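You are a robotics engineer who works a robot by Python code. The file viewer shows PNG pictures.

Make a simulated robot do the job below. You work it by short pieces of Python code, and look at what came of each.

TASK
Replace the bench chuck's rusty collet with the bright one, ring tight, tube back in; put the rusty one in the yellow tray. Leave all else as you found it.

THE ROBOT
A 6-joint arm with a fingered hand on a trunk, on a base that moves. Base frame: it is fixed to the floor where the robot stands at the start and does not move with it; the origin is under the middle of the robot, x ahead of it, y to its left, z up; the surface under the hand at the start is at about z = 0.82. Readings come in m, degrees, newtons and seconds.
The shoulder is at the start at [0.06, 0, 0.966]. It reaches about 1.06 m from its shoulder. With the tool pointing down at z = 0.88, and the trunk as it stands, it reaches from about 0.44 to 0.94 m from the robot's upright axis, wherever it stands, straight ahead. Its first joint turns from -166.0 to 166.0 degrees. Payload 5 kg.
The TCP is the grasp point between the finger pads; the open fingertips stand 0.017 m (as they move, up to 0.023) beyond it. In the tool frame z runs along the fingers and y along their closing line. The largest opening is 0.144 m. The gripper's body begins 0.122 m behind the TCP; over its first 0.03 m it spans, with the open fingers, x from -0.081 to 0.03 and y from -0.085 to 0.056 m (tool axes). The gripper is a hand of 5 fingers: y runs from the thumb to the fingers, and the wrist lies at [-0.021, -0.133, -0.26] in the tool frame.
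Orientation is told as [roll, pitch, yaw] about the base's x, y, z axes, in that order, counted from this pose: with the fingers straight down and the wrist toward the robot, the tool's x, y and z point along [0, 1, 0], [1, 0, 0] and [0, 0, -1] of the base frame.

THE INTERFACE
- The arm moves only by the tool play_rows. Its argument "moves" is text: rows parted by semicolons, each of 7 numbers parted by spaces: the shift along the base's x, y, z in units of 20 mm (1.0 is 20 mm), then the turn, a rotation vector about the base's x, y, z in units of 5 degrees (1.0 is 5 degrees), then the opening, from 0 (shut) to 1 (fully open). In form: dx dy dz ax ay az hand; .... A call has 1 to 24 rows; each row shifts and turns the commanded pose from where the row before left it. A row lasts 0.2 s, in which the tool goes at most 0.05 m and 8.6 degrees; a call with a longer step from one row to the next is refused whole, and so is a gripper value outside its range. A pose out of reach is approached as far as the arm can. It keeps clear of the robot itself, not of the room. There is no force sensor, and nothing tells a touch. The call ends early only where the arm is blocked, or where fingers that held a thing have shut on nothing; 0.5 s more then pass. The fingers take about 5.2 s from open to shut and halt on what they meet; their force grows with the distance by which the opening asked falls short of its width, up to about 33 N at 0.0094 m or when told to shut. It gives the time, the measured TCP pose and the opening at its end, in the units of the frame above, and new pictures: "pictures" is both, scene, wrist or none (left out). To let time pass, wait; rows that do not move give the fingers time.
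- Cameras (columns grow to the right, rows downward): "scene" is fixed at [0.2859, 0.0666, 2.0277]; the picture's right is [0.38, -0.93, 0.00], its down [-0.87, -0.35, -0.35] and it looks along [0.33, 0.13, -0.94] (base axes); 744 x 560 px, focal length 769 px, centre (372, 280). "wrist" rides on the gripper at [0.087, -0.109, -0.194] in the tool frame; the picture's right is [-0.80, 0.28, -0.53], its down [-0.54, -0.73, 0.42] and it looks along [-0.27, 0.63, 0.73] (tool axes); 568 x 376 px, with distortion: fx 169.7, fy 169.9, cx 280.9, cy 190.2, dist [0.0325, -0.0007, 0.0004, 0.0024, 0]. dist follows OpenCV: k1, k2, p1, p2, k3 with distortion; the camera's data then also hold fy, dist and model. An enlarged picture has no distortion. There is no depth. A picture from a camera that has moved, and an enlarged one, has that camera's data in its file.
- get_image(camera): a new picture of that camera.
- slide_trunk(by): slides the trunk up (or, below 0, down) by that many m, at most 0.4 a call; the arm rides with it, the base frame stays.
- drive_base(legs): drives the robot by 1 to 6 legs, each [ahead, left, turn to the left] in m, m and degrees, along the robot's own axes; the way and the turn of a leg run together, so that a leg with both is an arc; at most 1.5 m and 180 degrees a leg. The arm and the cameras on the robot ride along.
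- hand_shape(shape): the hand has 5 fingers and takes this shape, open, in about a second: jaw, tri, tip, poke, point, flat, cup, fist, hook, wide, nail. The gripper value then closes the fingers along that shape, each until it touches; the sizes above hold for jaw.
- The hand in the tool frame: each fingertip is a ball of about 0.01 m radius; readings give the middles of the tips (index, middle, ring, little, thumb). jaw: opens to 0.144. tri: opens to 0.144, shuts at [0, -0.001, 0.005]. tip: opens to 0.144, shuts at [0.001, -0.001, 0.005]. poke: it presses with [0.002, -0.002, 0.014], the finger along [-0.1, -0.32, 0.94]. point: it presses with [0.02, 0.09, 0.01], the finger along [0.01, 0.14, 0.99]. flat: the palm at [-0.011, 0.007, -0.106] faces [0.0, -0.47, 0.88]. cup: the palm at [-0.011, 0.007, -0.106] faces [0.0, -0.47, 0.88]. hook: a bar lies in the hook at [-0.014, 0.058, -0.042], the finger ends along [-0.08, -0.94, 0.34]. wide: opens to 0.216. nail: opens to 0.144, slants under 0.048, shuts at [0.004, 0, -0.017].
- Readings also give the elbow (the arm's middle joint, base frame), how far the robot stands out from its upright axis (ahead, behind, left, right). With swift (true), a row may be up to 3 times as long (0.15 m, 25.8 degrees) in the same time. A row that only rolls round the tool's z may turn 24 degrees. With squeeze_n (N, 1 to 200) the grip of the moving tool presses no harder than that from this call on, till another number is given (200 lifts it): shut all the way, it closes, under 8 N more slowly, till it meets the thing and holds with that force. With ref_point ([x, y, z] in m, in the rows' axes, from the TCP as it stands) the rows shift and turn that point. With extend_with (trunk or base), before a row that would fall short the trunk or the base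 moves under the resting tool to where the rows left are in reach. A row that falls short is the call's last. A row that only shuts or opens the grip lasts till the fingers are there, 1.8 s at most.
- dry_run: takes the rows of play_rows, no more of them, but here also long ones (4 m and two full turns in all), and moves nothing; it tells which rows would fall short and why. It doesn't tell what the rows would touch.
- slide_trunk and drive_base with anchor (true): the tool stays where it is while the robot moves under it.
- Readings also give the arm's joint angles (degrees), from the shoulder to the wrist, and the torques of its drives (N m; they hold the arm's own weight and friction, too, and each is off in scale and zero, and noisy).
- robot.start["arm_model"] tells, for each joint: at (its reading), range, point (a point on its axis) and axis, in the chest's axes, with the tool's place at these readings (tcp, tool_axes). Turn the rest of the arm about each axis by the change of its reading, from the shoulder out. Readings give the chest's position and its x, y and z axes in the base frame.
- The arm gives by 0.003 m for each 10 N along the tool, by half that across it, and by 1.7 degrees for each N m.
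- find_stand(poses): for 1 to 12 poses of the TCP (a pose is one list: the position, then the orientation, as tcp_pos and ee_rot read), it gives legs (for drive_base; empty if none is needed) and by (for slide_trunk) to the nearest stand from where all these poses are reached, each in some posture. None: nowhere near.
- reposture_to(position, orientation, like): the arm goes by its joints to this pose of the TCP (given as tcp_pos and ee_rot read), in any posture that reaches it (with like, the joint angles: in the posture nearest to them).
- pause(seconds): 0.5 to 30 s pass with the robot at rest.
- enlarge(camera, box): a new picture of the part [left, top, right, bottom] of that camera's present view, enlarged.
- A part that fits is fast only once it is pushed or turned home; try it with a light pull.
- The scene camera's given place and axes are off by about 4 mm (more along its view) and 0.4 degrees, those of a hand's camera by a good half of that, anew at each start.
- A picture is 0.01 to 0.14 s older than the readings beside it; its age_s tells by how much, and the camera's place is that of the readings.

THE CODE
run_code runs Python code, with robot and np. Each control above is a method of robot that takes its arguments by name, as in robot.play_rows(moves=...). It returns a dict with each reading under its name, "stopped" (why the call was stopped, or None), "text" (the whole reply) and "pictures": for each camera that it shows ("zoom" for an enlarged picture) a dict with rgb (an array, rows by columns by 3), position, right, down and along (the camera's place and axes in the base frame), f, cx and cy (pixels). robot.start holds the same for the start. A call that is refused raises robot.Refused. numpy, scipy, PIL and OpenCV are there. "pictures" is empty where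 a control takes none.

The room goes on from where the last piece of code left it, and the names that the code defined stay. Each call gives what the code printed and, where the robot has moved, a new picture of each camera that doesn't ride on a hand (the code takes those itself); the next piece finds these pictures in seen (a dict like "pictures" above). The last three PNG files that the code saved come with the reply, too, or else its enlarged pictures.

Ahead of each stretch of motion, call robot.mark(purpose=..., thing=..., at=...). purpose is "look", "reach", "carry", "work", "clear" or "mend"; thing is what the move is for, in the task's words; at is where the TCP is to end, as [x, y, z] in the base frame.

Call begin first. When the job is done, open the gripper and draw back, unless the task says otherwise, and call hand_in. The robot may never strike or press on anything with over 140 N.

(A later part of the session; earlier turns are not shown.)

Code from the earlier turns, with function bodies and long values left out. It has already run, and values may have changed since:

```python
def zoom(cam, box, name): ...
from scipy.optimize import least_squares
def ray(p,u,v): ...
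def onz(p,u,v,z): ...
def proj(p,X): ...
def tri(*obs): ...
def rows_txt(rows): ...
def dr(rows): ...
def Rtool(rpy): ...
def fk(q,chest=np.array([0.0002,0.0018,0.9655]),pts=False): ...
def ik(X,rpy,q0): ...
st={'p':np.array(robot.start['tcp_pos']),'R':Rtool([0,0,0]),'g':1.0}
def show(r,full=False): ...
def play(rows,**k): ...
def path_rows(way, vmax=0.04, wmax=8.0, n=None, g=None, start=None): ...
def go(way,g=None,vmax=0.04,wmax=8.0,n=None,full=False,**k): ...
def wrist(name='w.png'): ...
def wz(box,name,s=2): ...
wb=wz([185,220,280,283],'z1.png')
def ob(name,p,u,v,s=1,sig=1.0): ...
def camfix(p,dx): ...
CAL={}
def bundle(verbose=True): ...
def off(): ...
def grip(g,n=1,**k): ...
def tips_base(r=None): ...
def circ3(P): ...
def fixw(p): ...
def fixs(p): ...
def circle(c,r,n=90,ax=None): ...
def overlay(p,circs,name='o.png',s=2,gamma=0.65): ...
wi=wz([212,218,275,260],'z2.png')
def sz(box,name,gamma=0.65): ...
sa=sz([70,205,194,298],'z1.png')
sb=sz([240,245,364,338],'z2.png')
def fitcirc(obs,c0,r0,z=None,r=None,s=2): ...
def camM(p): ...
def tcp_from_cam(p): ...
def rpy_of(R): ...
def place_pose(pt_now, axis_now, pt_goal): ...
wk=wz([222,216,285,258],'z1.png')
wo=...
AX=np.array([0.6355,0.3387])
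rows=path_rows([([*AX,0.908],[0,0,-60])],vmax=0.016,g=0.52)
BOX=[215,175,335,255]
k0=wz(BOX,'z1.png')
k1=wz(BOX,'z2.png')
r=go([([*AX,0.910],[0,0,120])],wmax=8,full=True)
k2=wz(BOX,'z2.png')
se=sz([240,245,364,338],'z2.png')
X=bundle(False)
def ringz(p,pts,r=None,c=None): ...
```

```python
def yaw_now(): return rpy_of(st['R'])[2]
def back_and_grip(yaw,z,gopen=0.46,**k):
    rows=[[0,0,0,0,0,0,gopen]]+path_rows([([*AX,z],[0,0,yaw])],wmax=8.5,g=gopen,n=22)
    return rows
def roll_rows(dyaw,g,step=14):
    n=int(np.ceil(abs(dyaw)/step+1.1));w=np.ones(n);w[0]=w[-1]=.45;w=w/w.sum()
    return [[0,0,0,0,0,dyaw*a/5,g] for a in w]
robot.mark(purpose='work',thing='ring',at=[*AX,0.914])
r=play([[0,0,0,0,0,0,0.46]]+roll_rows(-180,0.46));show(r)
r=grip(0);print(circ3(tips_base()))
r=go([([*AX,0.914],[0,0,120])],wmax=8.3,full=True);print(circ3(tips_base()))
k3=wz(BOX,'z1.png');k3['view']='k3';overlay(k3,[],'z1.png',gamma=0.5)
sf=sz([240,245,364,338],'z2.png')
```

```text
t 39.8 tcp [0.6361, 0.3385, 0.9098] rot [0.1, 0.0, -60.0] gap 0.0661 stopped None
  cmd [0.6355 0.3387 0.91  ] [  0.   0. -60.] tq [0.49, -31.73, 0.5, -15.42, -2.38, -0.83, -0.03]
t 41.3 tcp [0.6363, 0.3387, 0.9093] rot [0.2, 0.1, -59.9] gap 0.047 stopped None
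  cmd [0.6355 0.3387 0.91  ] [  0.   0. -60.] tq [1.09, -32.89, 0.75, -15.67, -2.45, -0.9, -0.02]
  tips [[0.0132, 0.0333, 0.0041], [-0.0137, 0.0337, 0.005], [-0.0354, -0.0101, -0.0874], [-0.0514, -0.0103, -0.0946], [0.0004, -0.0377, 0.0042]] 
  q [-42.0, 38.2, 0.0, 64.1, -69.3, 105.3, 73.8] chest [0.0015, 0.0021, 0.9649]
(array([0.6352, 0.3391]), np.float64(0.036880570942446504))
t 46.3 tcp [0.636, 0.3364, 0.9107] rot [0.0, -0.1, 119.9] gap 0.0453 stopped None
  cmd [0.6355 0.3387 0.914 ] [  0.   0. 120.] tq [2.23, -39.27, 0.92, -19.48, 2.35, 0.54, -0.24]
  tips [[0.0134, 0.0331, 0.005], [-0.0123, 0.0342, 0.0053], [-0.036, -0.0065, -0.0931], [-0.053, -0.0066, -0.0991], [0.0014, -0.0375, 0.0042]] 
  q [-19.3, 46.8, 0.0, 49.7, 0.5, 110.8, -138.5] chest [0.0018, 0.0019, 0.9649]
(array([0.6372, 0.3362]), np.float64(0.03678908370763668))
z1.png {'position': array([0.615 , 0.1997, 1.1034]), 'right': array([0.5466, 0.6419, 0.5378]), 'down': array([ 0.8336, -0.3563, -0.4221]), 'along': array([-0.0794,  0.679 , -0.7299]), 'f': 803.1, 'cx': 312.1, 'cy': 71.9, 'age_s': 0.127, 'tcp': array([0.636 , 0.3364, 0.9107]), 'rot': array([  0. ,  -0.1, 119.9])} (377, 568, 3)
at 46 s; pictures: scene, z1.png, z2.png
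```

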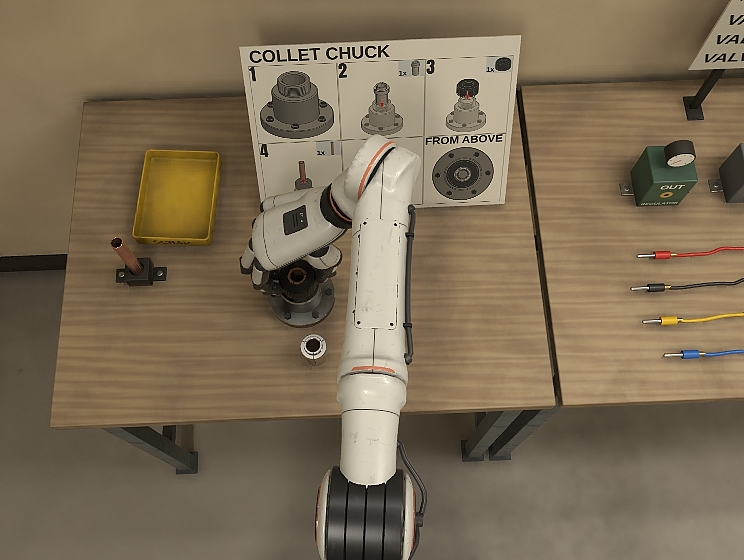

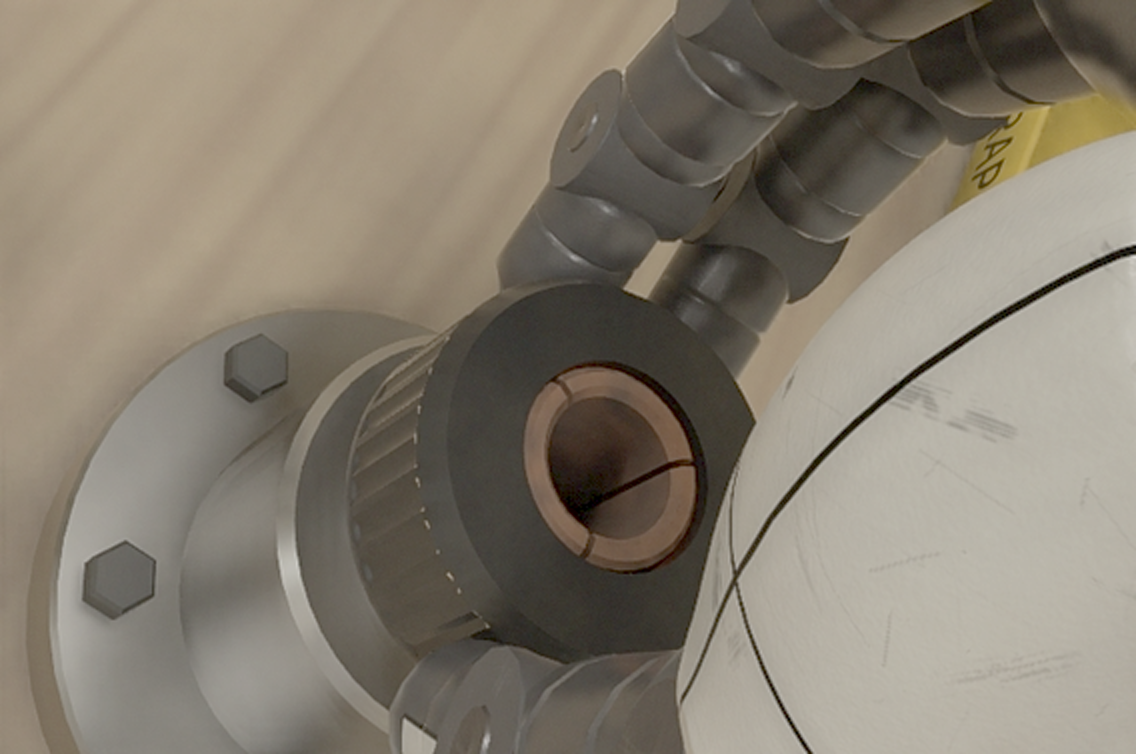

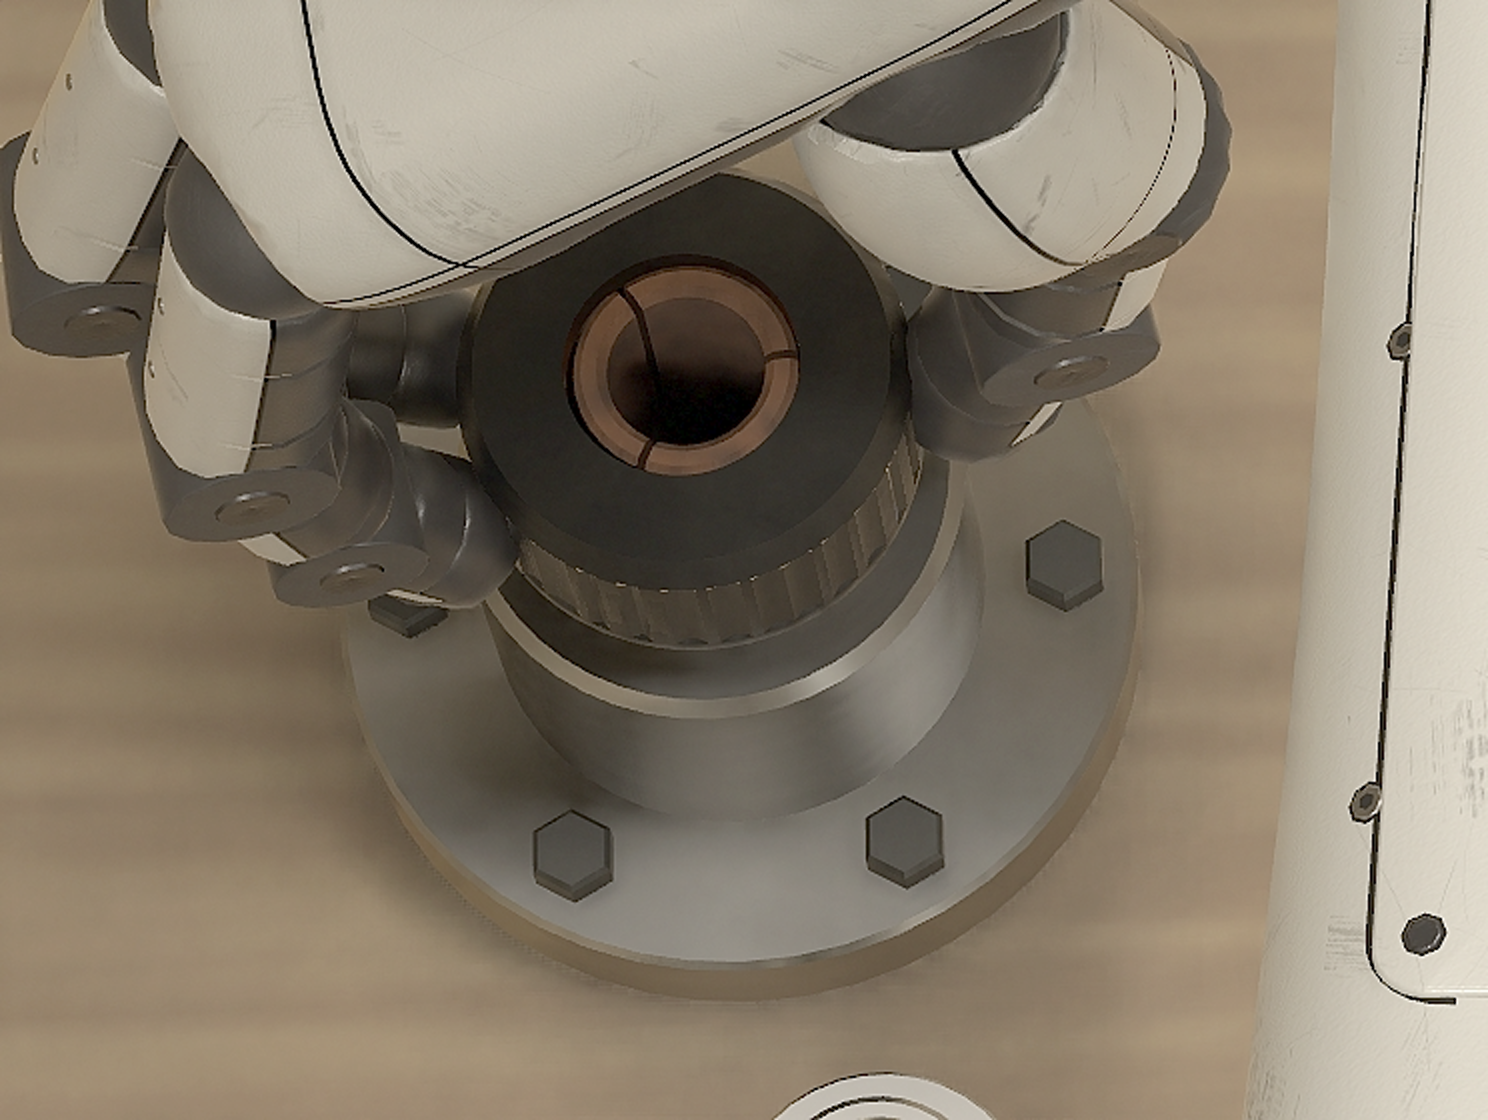

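```python
def unscrew(z0,z1):
    rows=[[0,0,0,0,0,0,0.46]]
    dz=z0-st['p'][2]
    rows+=[[0,0,dz/0.02,0,0,-6/5,0.46]]+[[0,0,0,0,0,-14/5,0.46]]*12+[[0,0,0,0,0,-6/5,0.46]]+[[0,0,0,0,0,0,0]]
    r=play(rows);show(r)
    assert r['stopped'] is None
    r=go([([*AX,z1],[0,0,120])],wmax=8.3,full=True);print(circ3(tips_base()))
    return r
robot.mark(purpose='work',thing='ring',at=[*AX,0.915])
r=unscrew(0.911,0.915)
k4=wz(BOX,'z1.png');k4['view']='k4';overlay(k4,[],'z1.png',gamma=0.5)
sg=sz([240,245,364,338],'z2.png')
```

```text
t 52.3 tcp [0.6354, 0.3392, 0.9109] rot [0.1, 0.0, -59.8] gap 0.0494 stopped None
  cmd [0.6355 0.3387 0.911 ] [  0.   0. -60.] tq [1.14, -32.4, 0.51, -16.04, -2.64, -0.97, -0.01]
t 57.3 tcp [0.6354, 0.3375, 0.9129] rot [-0.1, -0.2, 120.0] gap 0.0469 stopped None
  cmd [0.6355 0.3387 0.915 ] [  0.   0. 120.] tq [2.01, -38.04, 0.32, -17.66, 2.33, 1.02, -0.17]
  tips [[0.0126, 0.0346, 0.0047], [-0.0121, 0.0354, 0.0067], [-0.0366, -0.0064, -0.0933], [-0.0532, -0.0081, -0.0997], [-0.0003, -0.036, 0.004]] 
  q [-19.3, 47.0, 0.0, 49.1, 0.2, 111.4, -138.6] chest [0.001, 0.002, 0.9665]
(array([0.6359, 0.3385]), np.float64(0.03658932371167549))
z1.png {'position': array([0.6162, 0.1998, 1.1057]), 'right': array([0.549 , 0.6415, 0.5358]), 'down': array([ 0.832 , -0.3579, -0.4239]), 'along': array([-0.0802,  0.6786, -0.7302]), 'f': 803.1, 'cx': 312.1, 'cy': 71.9, 'age_s': 0.127, 'tcp': array([0.6354, 0.3375, 0.9129]), 'rot': array([ -0.1,  -0.2, 120. ])} (377, 568, 3)
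at 57 s; pictures: scene, z1.png, z2.png
```

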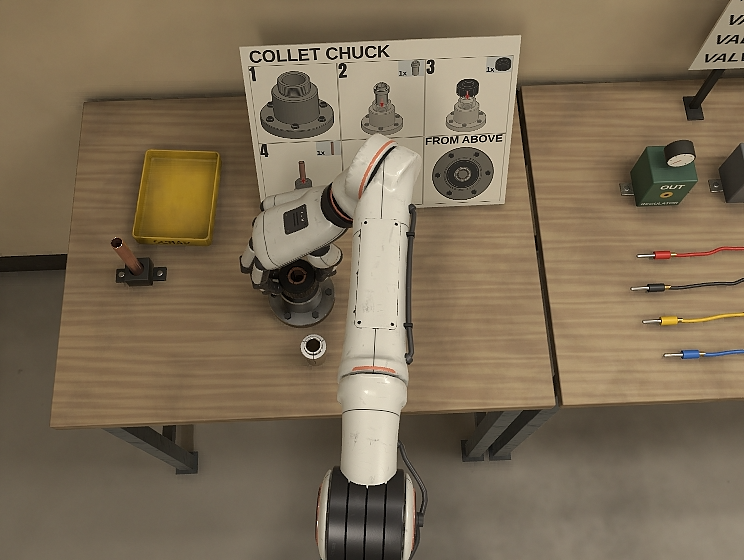

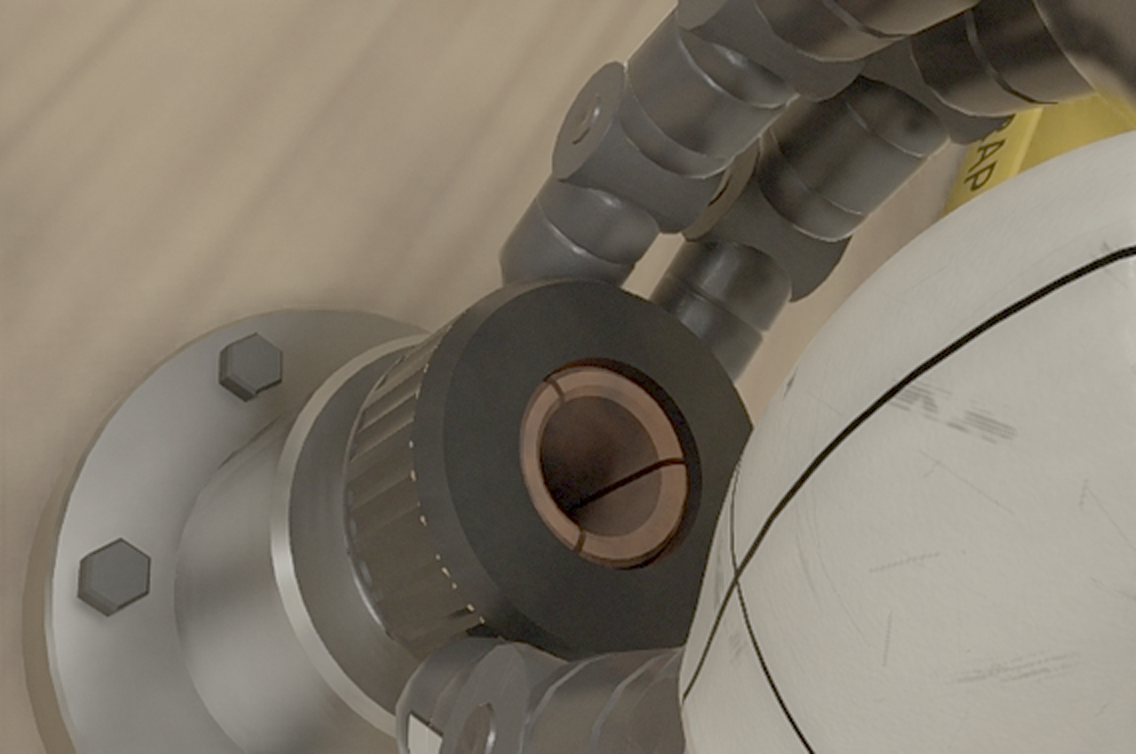

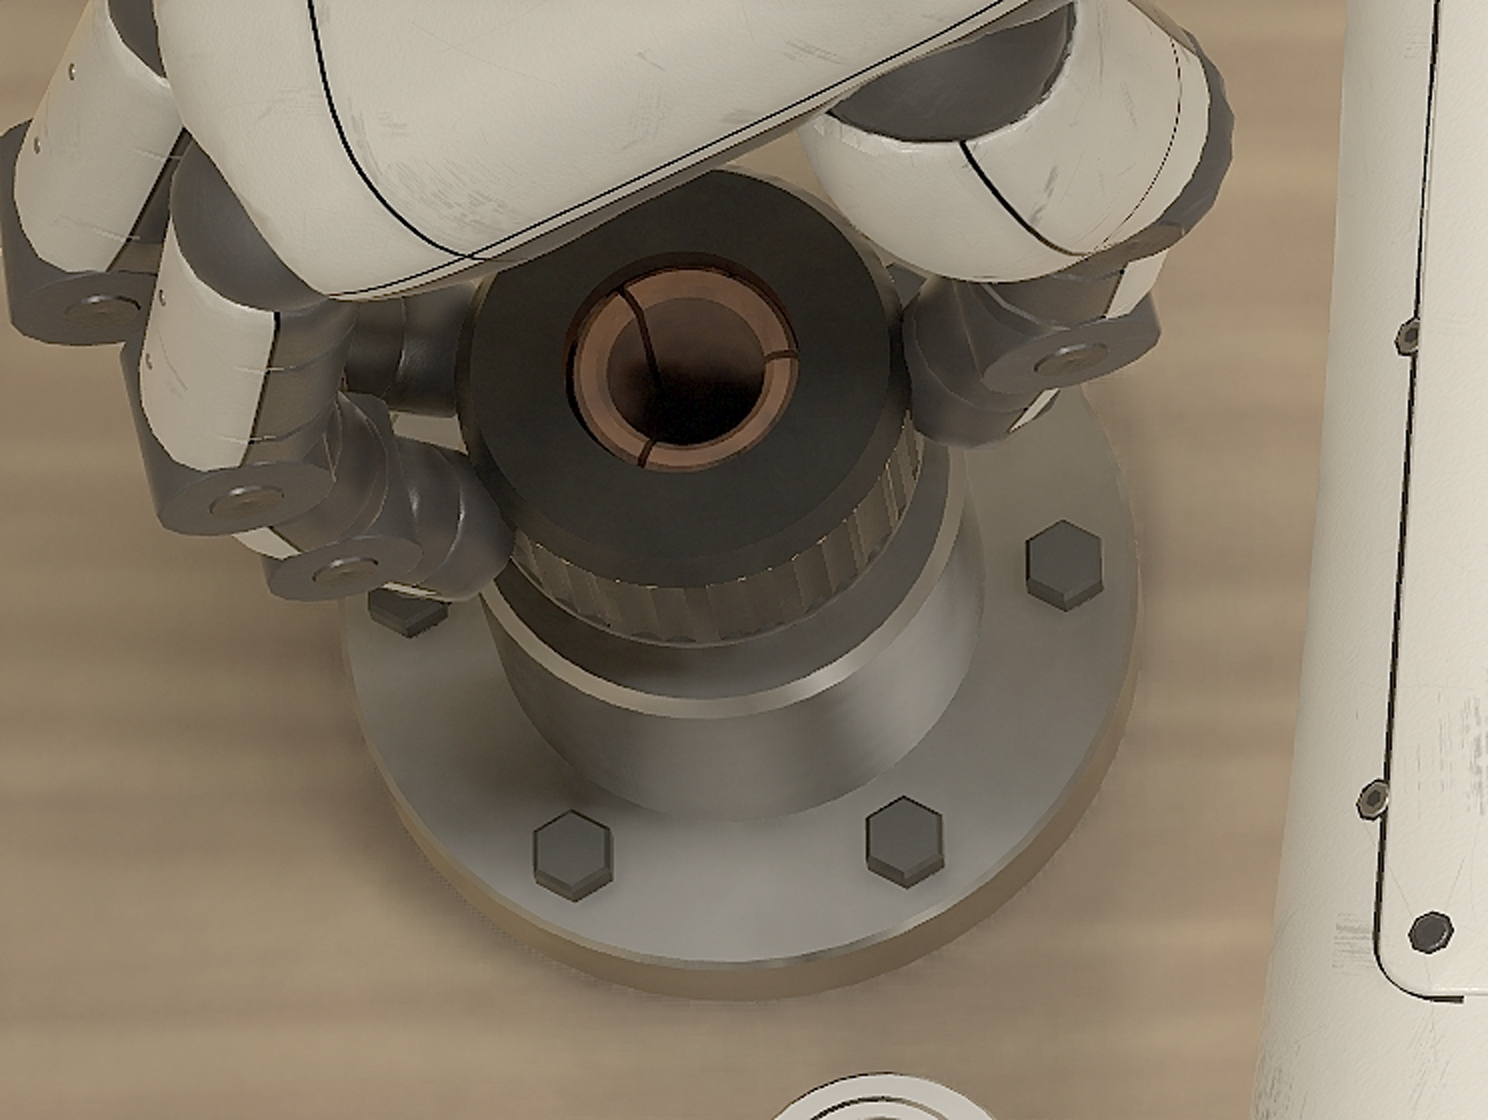

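```python
robot.mark(purpose='work',thing='ring',at=[*AX,0.917])
r=unscrew(0.912,0.917)
k5=wz(BOX,'z1.png');k5['view']='k5';overlay(k5,[],'z1.png',gamma=0.5)
sh=sz([240,245,364,338],'z2.png')
```

```text
t 63.2 tcp [0.6373, 0.3379, 0.9116] rot [-0.1, 0.0, -59.9] gap 0.0471 stopped None
  cmd [0.6355 0.3387 0.912 ] [  0.   0. -60.] tq [1.06, -32.89, 0.74, -14.9, -2.61, -0.99, 0.08]
t 68.2 tcp [0.6346, 0.3375, 0.9143] rot [-0.2, 0.0, 120.0] gap 0.046 stopped None
  cmd [0.6355 0.3387 0.917 ] [  0.   0. 120.] tq [3.02, -38.33, 0.12, -18.02, 1.88, 0.38, -0.18]
  tips [[0.0129, 0.0342, 0.0062], [-0.0136, 0.0342, 0.0059], [-0.0357, -0.0057, -0.0923], [-0.0525, -0.0082, -0.1005], [-0.0001, -0.0372, 0.0043]] 
  q [-19.3, 46.8, 0.0, 49.4, 0.2, 111.3, -138.6] chest [0.0018, 0.0007, 0.9661]
(array([0.6351, 0.3375]), np.float64(0.036929745867881496))
z1.png {'position': array([0.6152, 0.1993, 1.1054]), 'right': array([0.5488, 0.6412, 0.5363]), 'down': array([ 0.832 , -0.3575, -0.4242]), 'along': array([-0.0803,  0.6791, -0.7297]), 'f': 803.1, 'cx': 312.1, 'cy': 71.9, 'age_s': 0.127, 'tcp': array([0.6346, 0.3375, 0.9143]), 'rot': array([ -0.2,   0. , 120. ])} (377, 568, 3)
at 68 s; pictures: scene, z1.png, z2.png
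```

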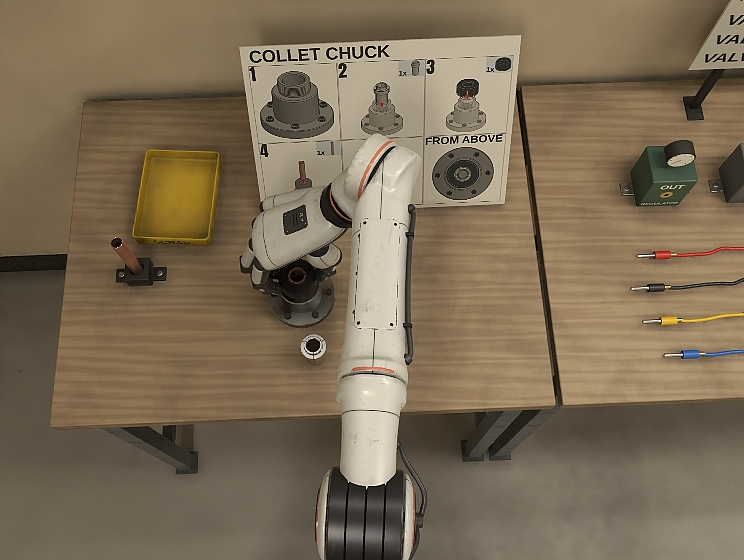

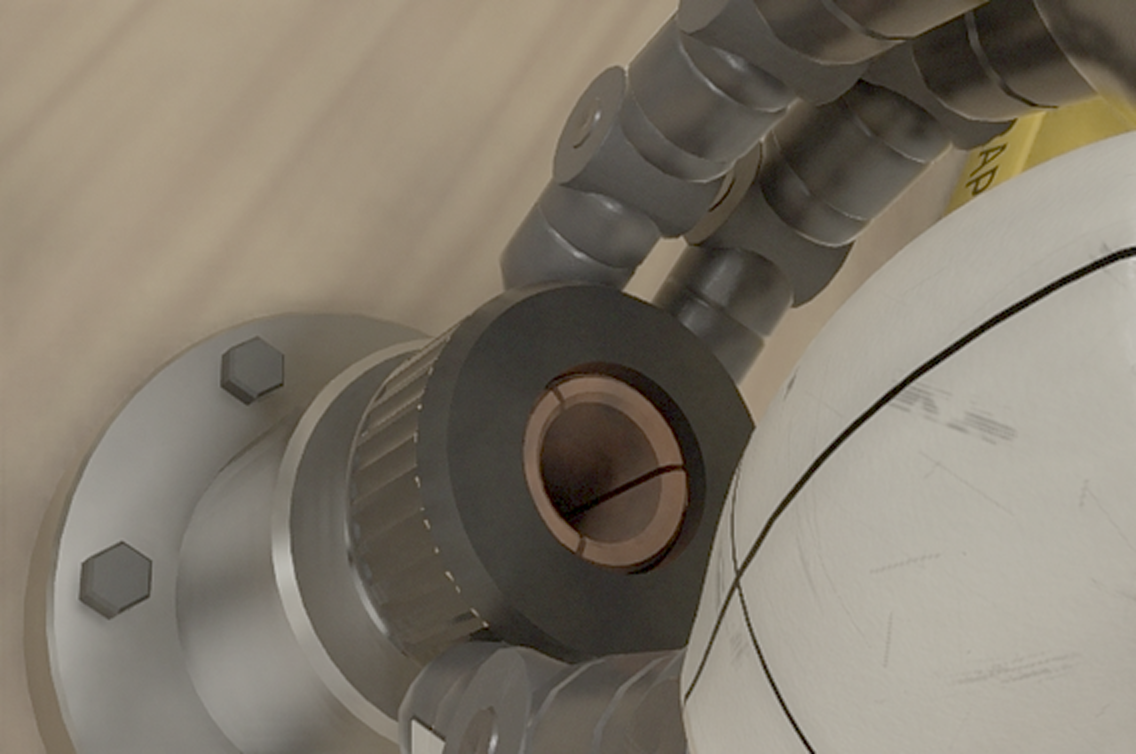

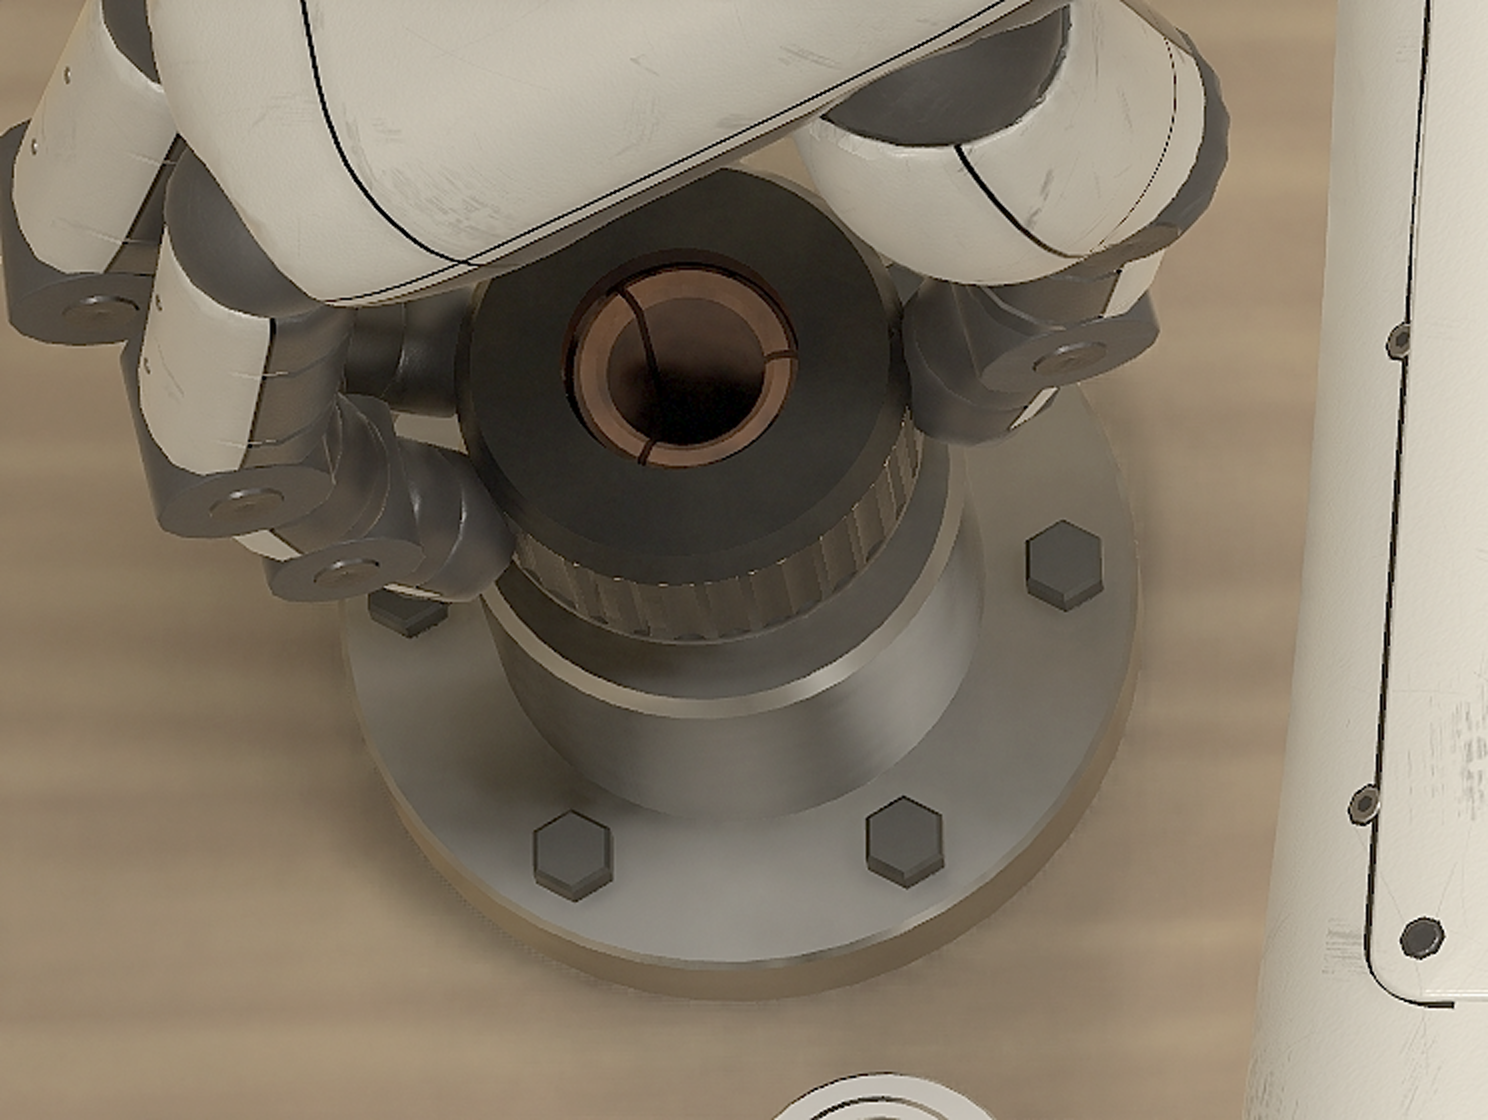

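```python
from scipy.ndimage import map_coordinates, gaussian_filter
def ring_rise(p,verbose=False):
    # height of the ring's hole rim (near side), from the dark-to-colour edge
    q=fixs(p);im=gaussian_filter(p['rgb'][...,0].astype(float),0.6);c=(X['L']+X['R'])[:2]/2
    t=np.radians(np.linspace(190,250,40));zs=np.arange(0.910,0.945,0.0001);sc=[]
    for z in zs:
        v=[]
        for rr in (0.0149,0.0155):
            uv=proj(q,np.c_[c[0]+rr*np.cos(t),c[1]+rr*np.sin(t),0*t+z]);v.append(map_coordinates(im,[uv[:,1],uv[:,0]],order=1))
        sc.append(np.mean(np.log(v[0]+5)-np.log(v[1]+5)))
    return round(zs[np.argmax(sc)],4)
print([ring_rise(p) for p in (sb,se,sf,sg,sh)])
robot.mark(purpose='work',thing='ring',at=[*AX,0.918])
r=unscrew(0.913,0.918)
si=sz([240,245,364,338],'z2.png');print(ring_rise(si))
```

```text
[np.float64(0.9165), np.float64(0.9172), np.float64(0.9179), np.float64(0.9211), np.float64(0.9212)]
t 74.2 tcp [0.6338, 0.3385, 0.9116] rot [0.1, 0.0, -59.9] gap 0.0461 stopped None
  cmd [0.6355 0.3387 0.913 ] [  0.   0. -60.] tq [0.54, -32.41, 0.65, -16.26, -2.65, -1.1, -0.01]
t 79.2 tcp [0.6348, 0.3377, 0.9136] rot [0.1, 0.1, 119.9] gap 0.0453 stopped None
  cmd [0.6355 0.3387 0.918 ] [  0.   0. 120.] tq [3.87, -38.67, 0.64, -18.23, 1.86, 0.47, -0.2]
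  tips [[0.0122, 0.0337, 0.0062], [-0.0125, 0.0343, 0.0052], [-0.0359, -0.0058, -0.0932], [-0.0526, -0.0066, -0.1014], [0.0006, -0.0363, 0.0042]] 
  q [-19.3, 47.0, 0.0, 49.0, 0.0, 111.5, -138.4] chest [0.0018, 0.0023, 0.9663]
(array([0.6357, 0.3381]), np.float64(0.036255801853143636))
0.921
at 79 s; pictures: scene, z2.png
```

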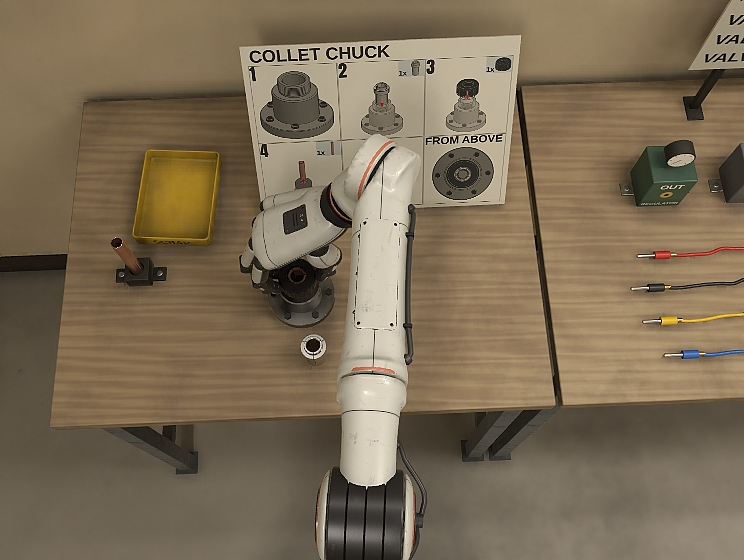

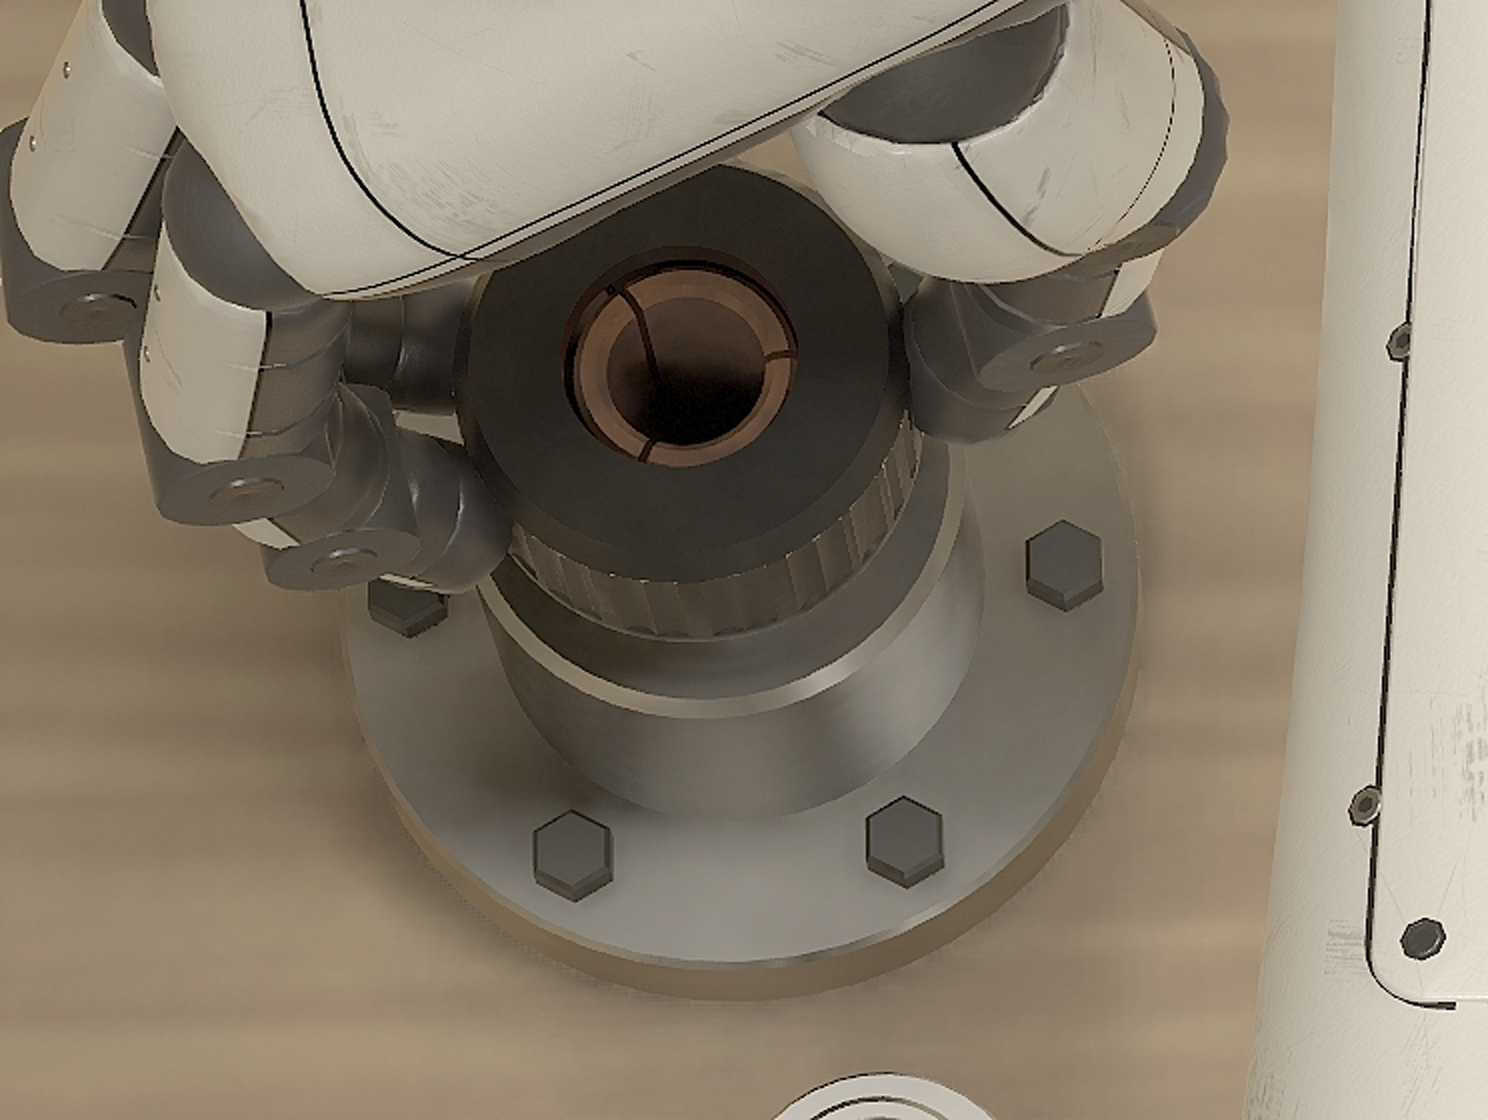

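```python
def edge_y(p):
    im=p['rgb'].astype(float);prof=gaussian_filter((im[...,0])[215:250,335:347].mean(1),0.5);d=-np.diff(prof);i=np.argmax(d[10:])+10
    w=d[i-1:i+2];return round(215.5+i+(w[2]-w[0])/w.sum(),2)
print([edge_y(p) for p in (sb,se,sf,sg,sh,si)])
robot.mark(purpose='work',thing='ring',at=[*AX,0.919])
r=unscrew(0.914,0.919)
sj=sz([240,245,364,338],'z2.png');print(edge_y(sj))
```

```text
[np.float64(238.58), np.float64(237.17), np.float64(236.96), np.float64(232.32), np.float64(232.38), np.float64(232.8)]
t 85.4 tcp [0.6355, 0.338, 0.9119] rot [-0.1, 0.1, -60.0] gap 0.0464 stopped None
  cmd [0.6355 0.3387 0.914 ] [  0.   0. -60.] tq [0.53, -31.71, 0.77, -15.63, -2.41, -1.05, 0.01]
t 90.4 tcp [0.6354, 0.3373, 0.9141] rot [-0.1, -0.1, 119.7] gap 0.0445 stopped None
  cmd [0.6355 0.3387 0.919 ] [  0.   0. 120.] tq [2.01, -37.55, 0.57, -18.1, 2.31, 1.5, 0.03]
  tips [[0.0123, 0.0332, 0.006], [-0.0124, 0.0342, 0.0062], [-0.0359, -0.0065, -0.0929], [-0.0521, -0.0072, -0.1004], [0.0008, -0.0375, 0.0042]] 
  q [-19.3, 46.6, 0.0, 49.7, 0.6, 110.9, -138.2] chest [0.0022, 0.002, 0.9666]
(array([0.6371, 0.3373]), np.float64(0.03672169005349226))
231.39
at 90 s; pictures: scene, z2.png
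```

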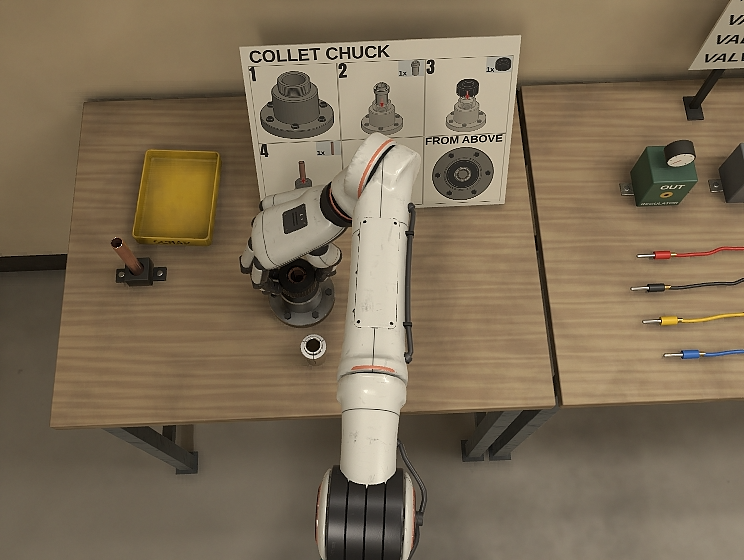

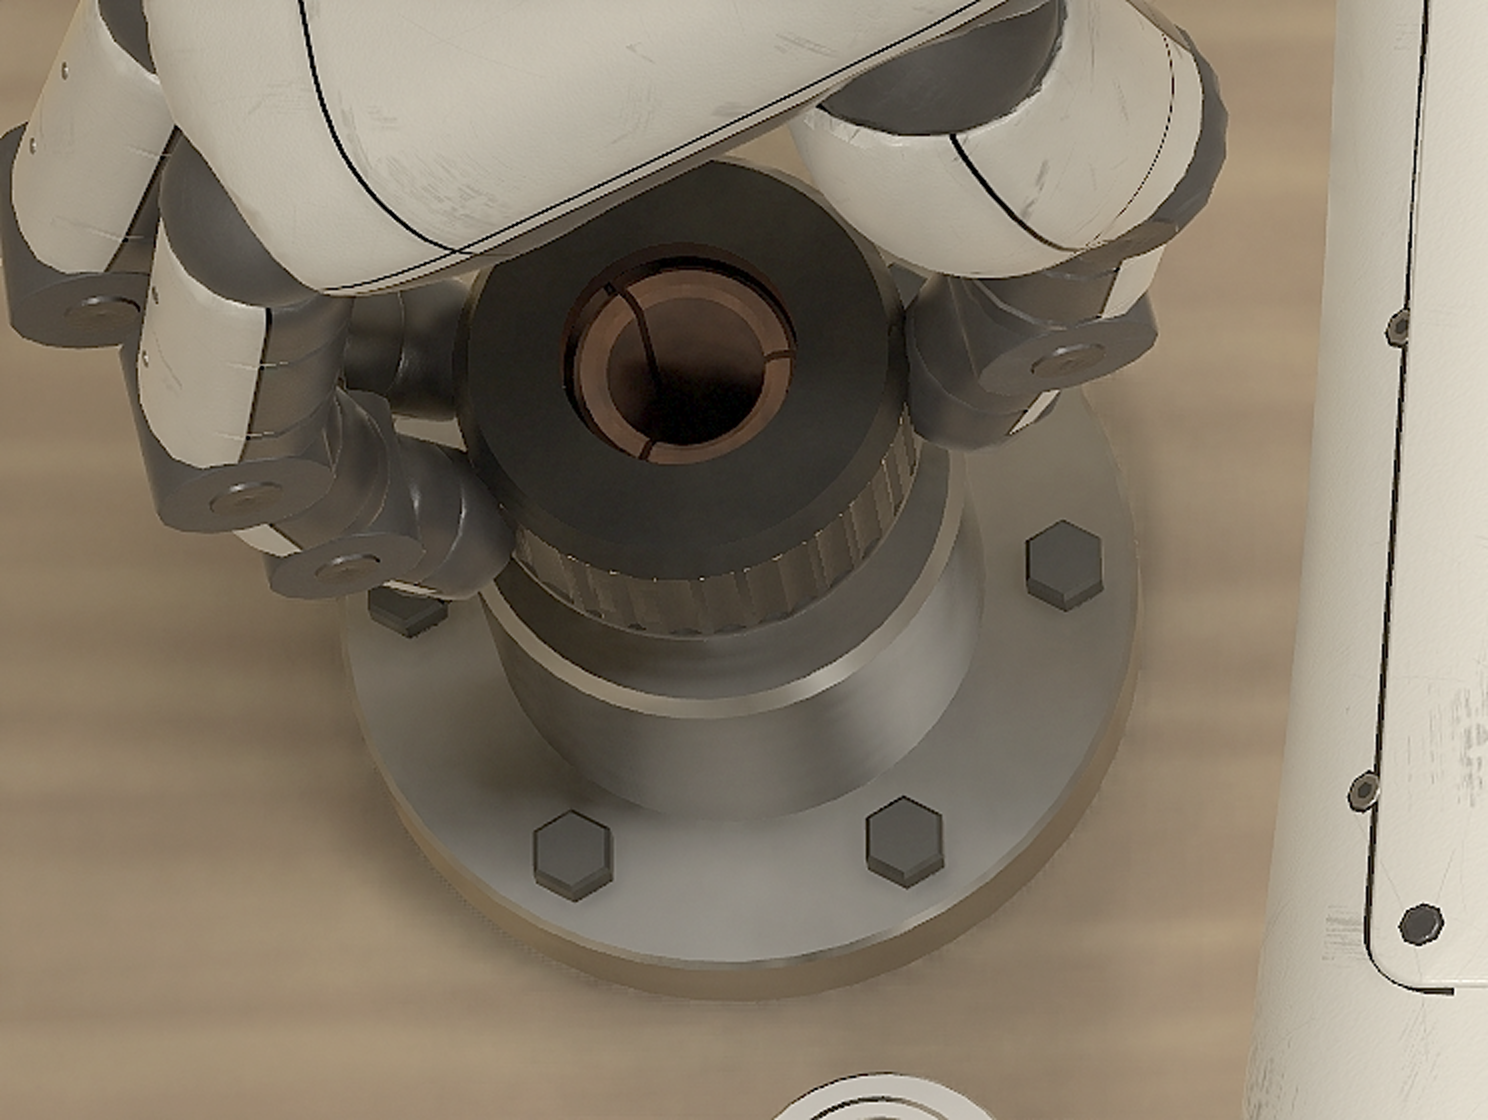

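```python
robot.mark(purpose='work',thing='ring',at=[*AX,0.920])
r=unscrew(0.915,0.920)
sk=sz([240,245,364,338],'z2.png');print(edge_y(sk))
```

```text
t 96.3 tcp [0.6363, 0.3381, 0.9122] rot [0.1, 0.0, -59.9] gap 0.0472 stopped None
  cmd [0.6355 0.3387 0.915 ] [  0.   0. -60.] tq [0.71, -32.35, 0.49, -14.55, -2.32, -0.74, 0.04]
t 101.4 tcp [0.6356, 0.338, 0.9157] rot [-0.1, -0.2, 120.0] gap 0.0455 stopped None
  cmd [0.6355 0.3387 0.92  ] [  0.   0. 120.] tq [0.56, -35.0, 0.74, -15.92, 2.46, 1.19, -0.15]
  tips [[0.0135, 0.0328, 0.0056], [-0.0121, 0.0341, 0.0047], [-0.0359, -0.0059, -0.0935], [-0.0519, -0.0078, -0.1004], [-0.0014, -0.0371, 0.0041]] 
  q [-19.3, 47.2, 0.0, 48.4, -0.1, 112.1, -138.6] chest [0.0021, 0.0017, 0.9665]
(array([0.6368, 0.338 ]), np.float64(0.03646261481066139))
228.1
at 101 s; pictures: scene, z2.png
```

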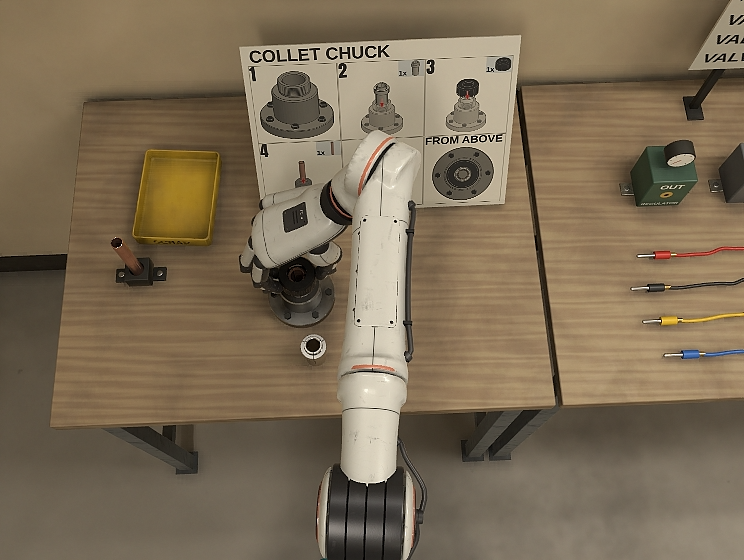

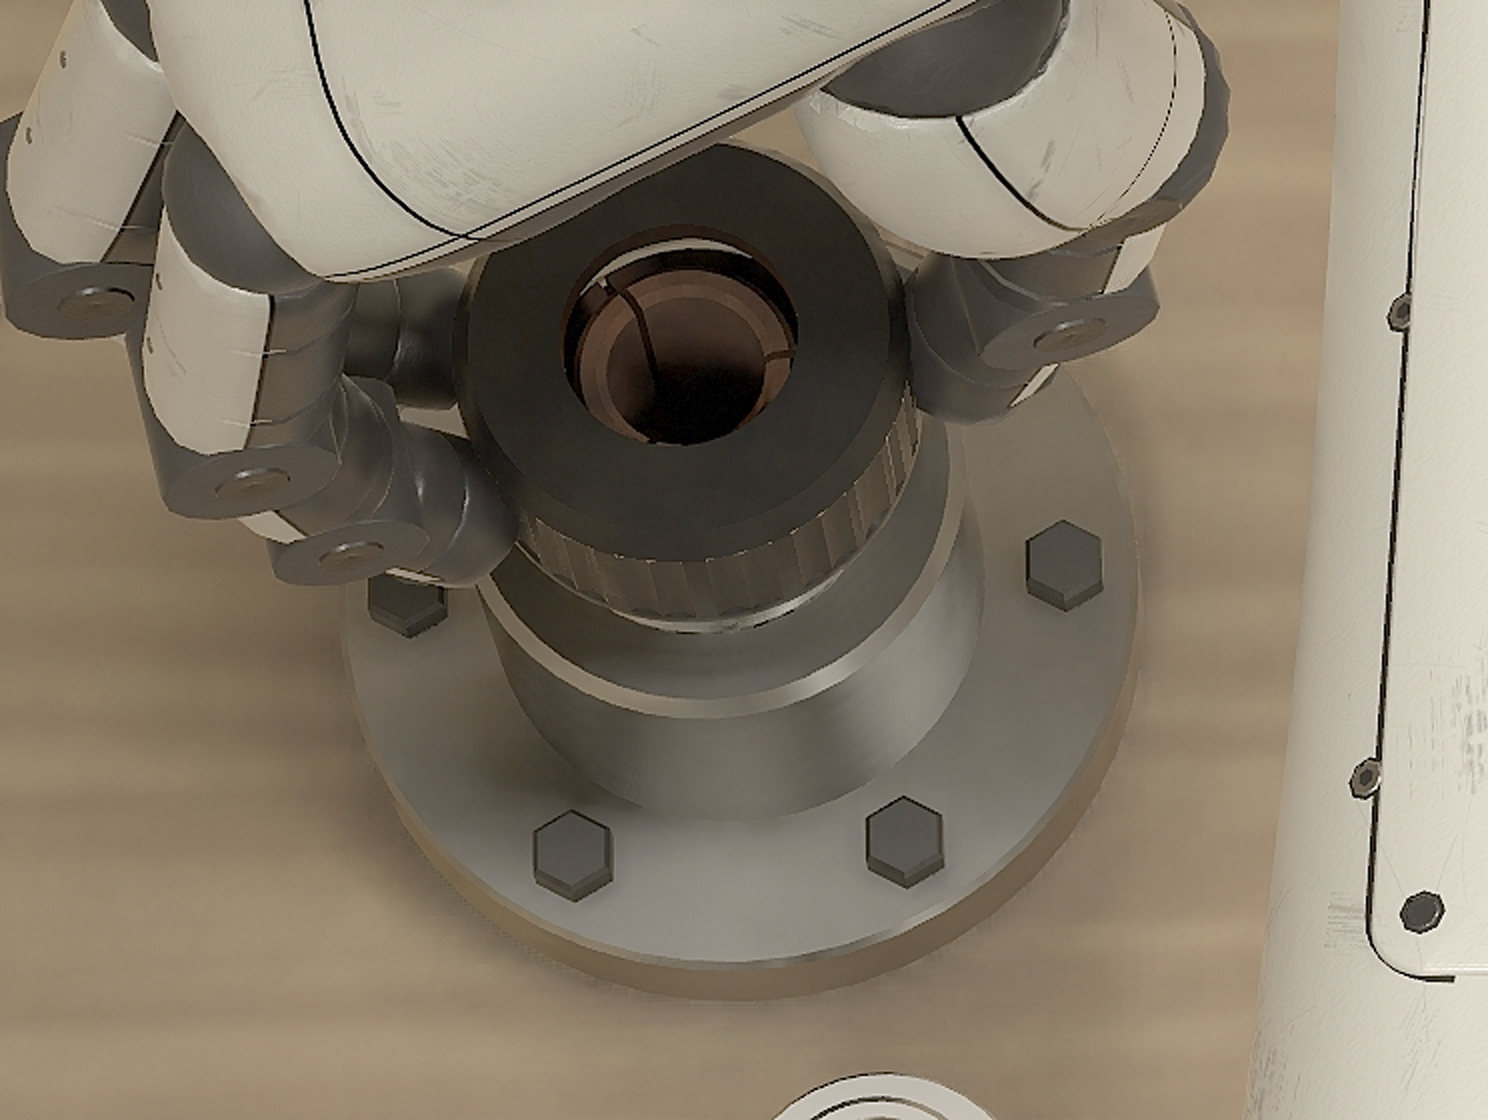

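```python
def T2(*obs): return tri(*[((fixs(p) if p.get('view')=='s' else fixw(p)),(u+.5)/2-.5,(v+.5)/2-.5) for p,u,v in obs])
print('block bottom',T2((wi,246,607),(sa,712,979),(wk,167,604)))
print('flange bottom',fitcirc([(sb,[(420,870),(520,950),(620,988),(740,1000),(860,978),(980,915),(1080,800)]),(wo,[(119,500),(130,590),(170,675),(230,732),(300,748)]),(k0,[(33,620),(40,540),(70,465),(40,710)]),(k2,[(28,620),(37,535),(65,462),(36,710)])],[0.636,0.339,0.82],0.054))
print('ring bottom',fitcirc([(sb,[(520,575),(570,622),(640,651),(700,656),(770,645),(850,602),(900,540)]),(wb,[(469,290),(478,370),(520,445),(570,478),(620,493),(490,210)]),(wo,[(336,430),(345,490),(380,545),(430,575),(350,360)]),(k0,[(348,500),(358,440),(385,385),(356,570),(385,630)])],[0.634,0.34,0.9],0.03))
print('ring top',fitcirc([(sb,[(565,375),(598,292),(683,259),(768,292),(801,365),(765,448),(683,480),(600,450)]),(k0,[(530,445),(550,385),(610,359),(565,535)]),(wo,[(463,395),(480,343),(520,320),(485,452)])],[0.634,0.34,0.92],0.015))
k6=wz(BOX,'z1.png');print(tcp_from_cam(k6))
st['p'][2]=0.9163
RP=np.array([0.66,0.18])
robot.mark(purpose='carry',thing='ring',at=[*RP,0.84])
p=st['p'].copy()
r=go([(p+[0,0,0.012],[0,0,120],0.005),(p+[0,0,0.04],[0,0,120],0.01)],full=True)
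k7=wz(BOX,'z1.png');k7['view']='k7';overlay(k7,[],'z1.png',gamma=0.5);print(tcp_from_cam(k7))
sl=sz([240,235,364,328],'z2.png')
```

```text
block bottom (array([0.5432, 0.6147, 0.8205]), [0.0002, 0.0002, 0.0001])
flange bottom (array([0.6354, 0.3398, 0.8239, 0.0566]), 0.00068)
ring bottom (array([0.6362, 0.3391, 0.8873, 0.0294]), 0.00027)
ring top (array([0.6361, 0.3389, 0.9164, 0.0153]), 0.00029)
z1.png {'position': array([0.6158, 0.2001, 1.1086]), 'right': array([0.5484, 0.6411, 0.5368]), 'down': array([ 0.8322, -0.3553, -0.4258]), 'along': array([-0.0824,  0.6803, -0.7284]), 'f': 803.1, 'cx': 312.1, 'cy': 71.9, 'age_s': 0.11, 'tcp': array([0.6356, 0.338 , 0.9157]), 'rot': array([ -0.1,  -0.2, 120. ])} (377, 568, 3)
(array([0.6367, 0.3391, 0.9154]), array([ -0.1332,  -0.3151, 119.9189]))
t 103.1 tcp [0.6351, 0.3378, 0.9574] rot [-0.1, -0.2, 120.0] gap 0.0454 stopped None
  cmd [0.6355 0.3387 0.9563] [  0.   0. 120.] tq [0.01, -35.46, 0.27, -16.13, 2.44, 1.67, 0.11]
  tips [[0.0135, 0.0328, 0.0056], [-0.0121, 0.0341, 0.0047], [-0.0359, -0.0059, -0.0935], [-0.0519, -0.0078, -0.1004], [-0.0006, -0.0369, 0.0045]] 
  q [-19.3, 47.6, 0.0, 41.7, -3.8, 119.4, -138.9] chest [0.0022, 0.0018, 0.9665]
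z1.png {'position': array([0.6153, 0.2002, 1.151 ]), 'right': array([0.5471, 0.6421, 0.537 ]), 'down': array([ 0.8331, -0.3559, -0.4234]), 'along': array([-0.0807,  0.679 , -0.7296]), 'f': 803.1, 'cx': 312.1, 'cy': 71.9, 'age_s': 0.106, 'tcp': array([0.6351, 0.3378, 0.9574]), 'rot': array([ -0.1,  -0.2, 120. ])} (377, 568, 3)
(array([0.6366, 0.3389, 0.9576]), array([ -0.1987,  -0.169 , 119.9236]))
at 103 s; pictures: scene, z1.png, z2.png
```

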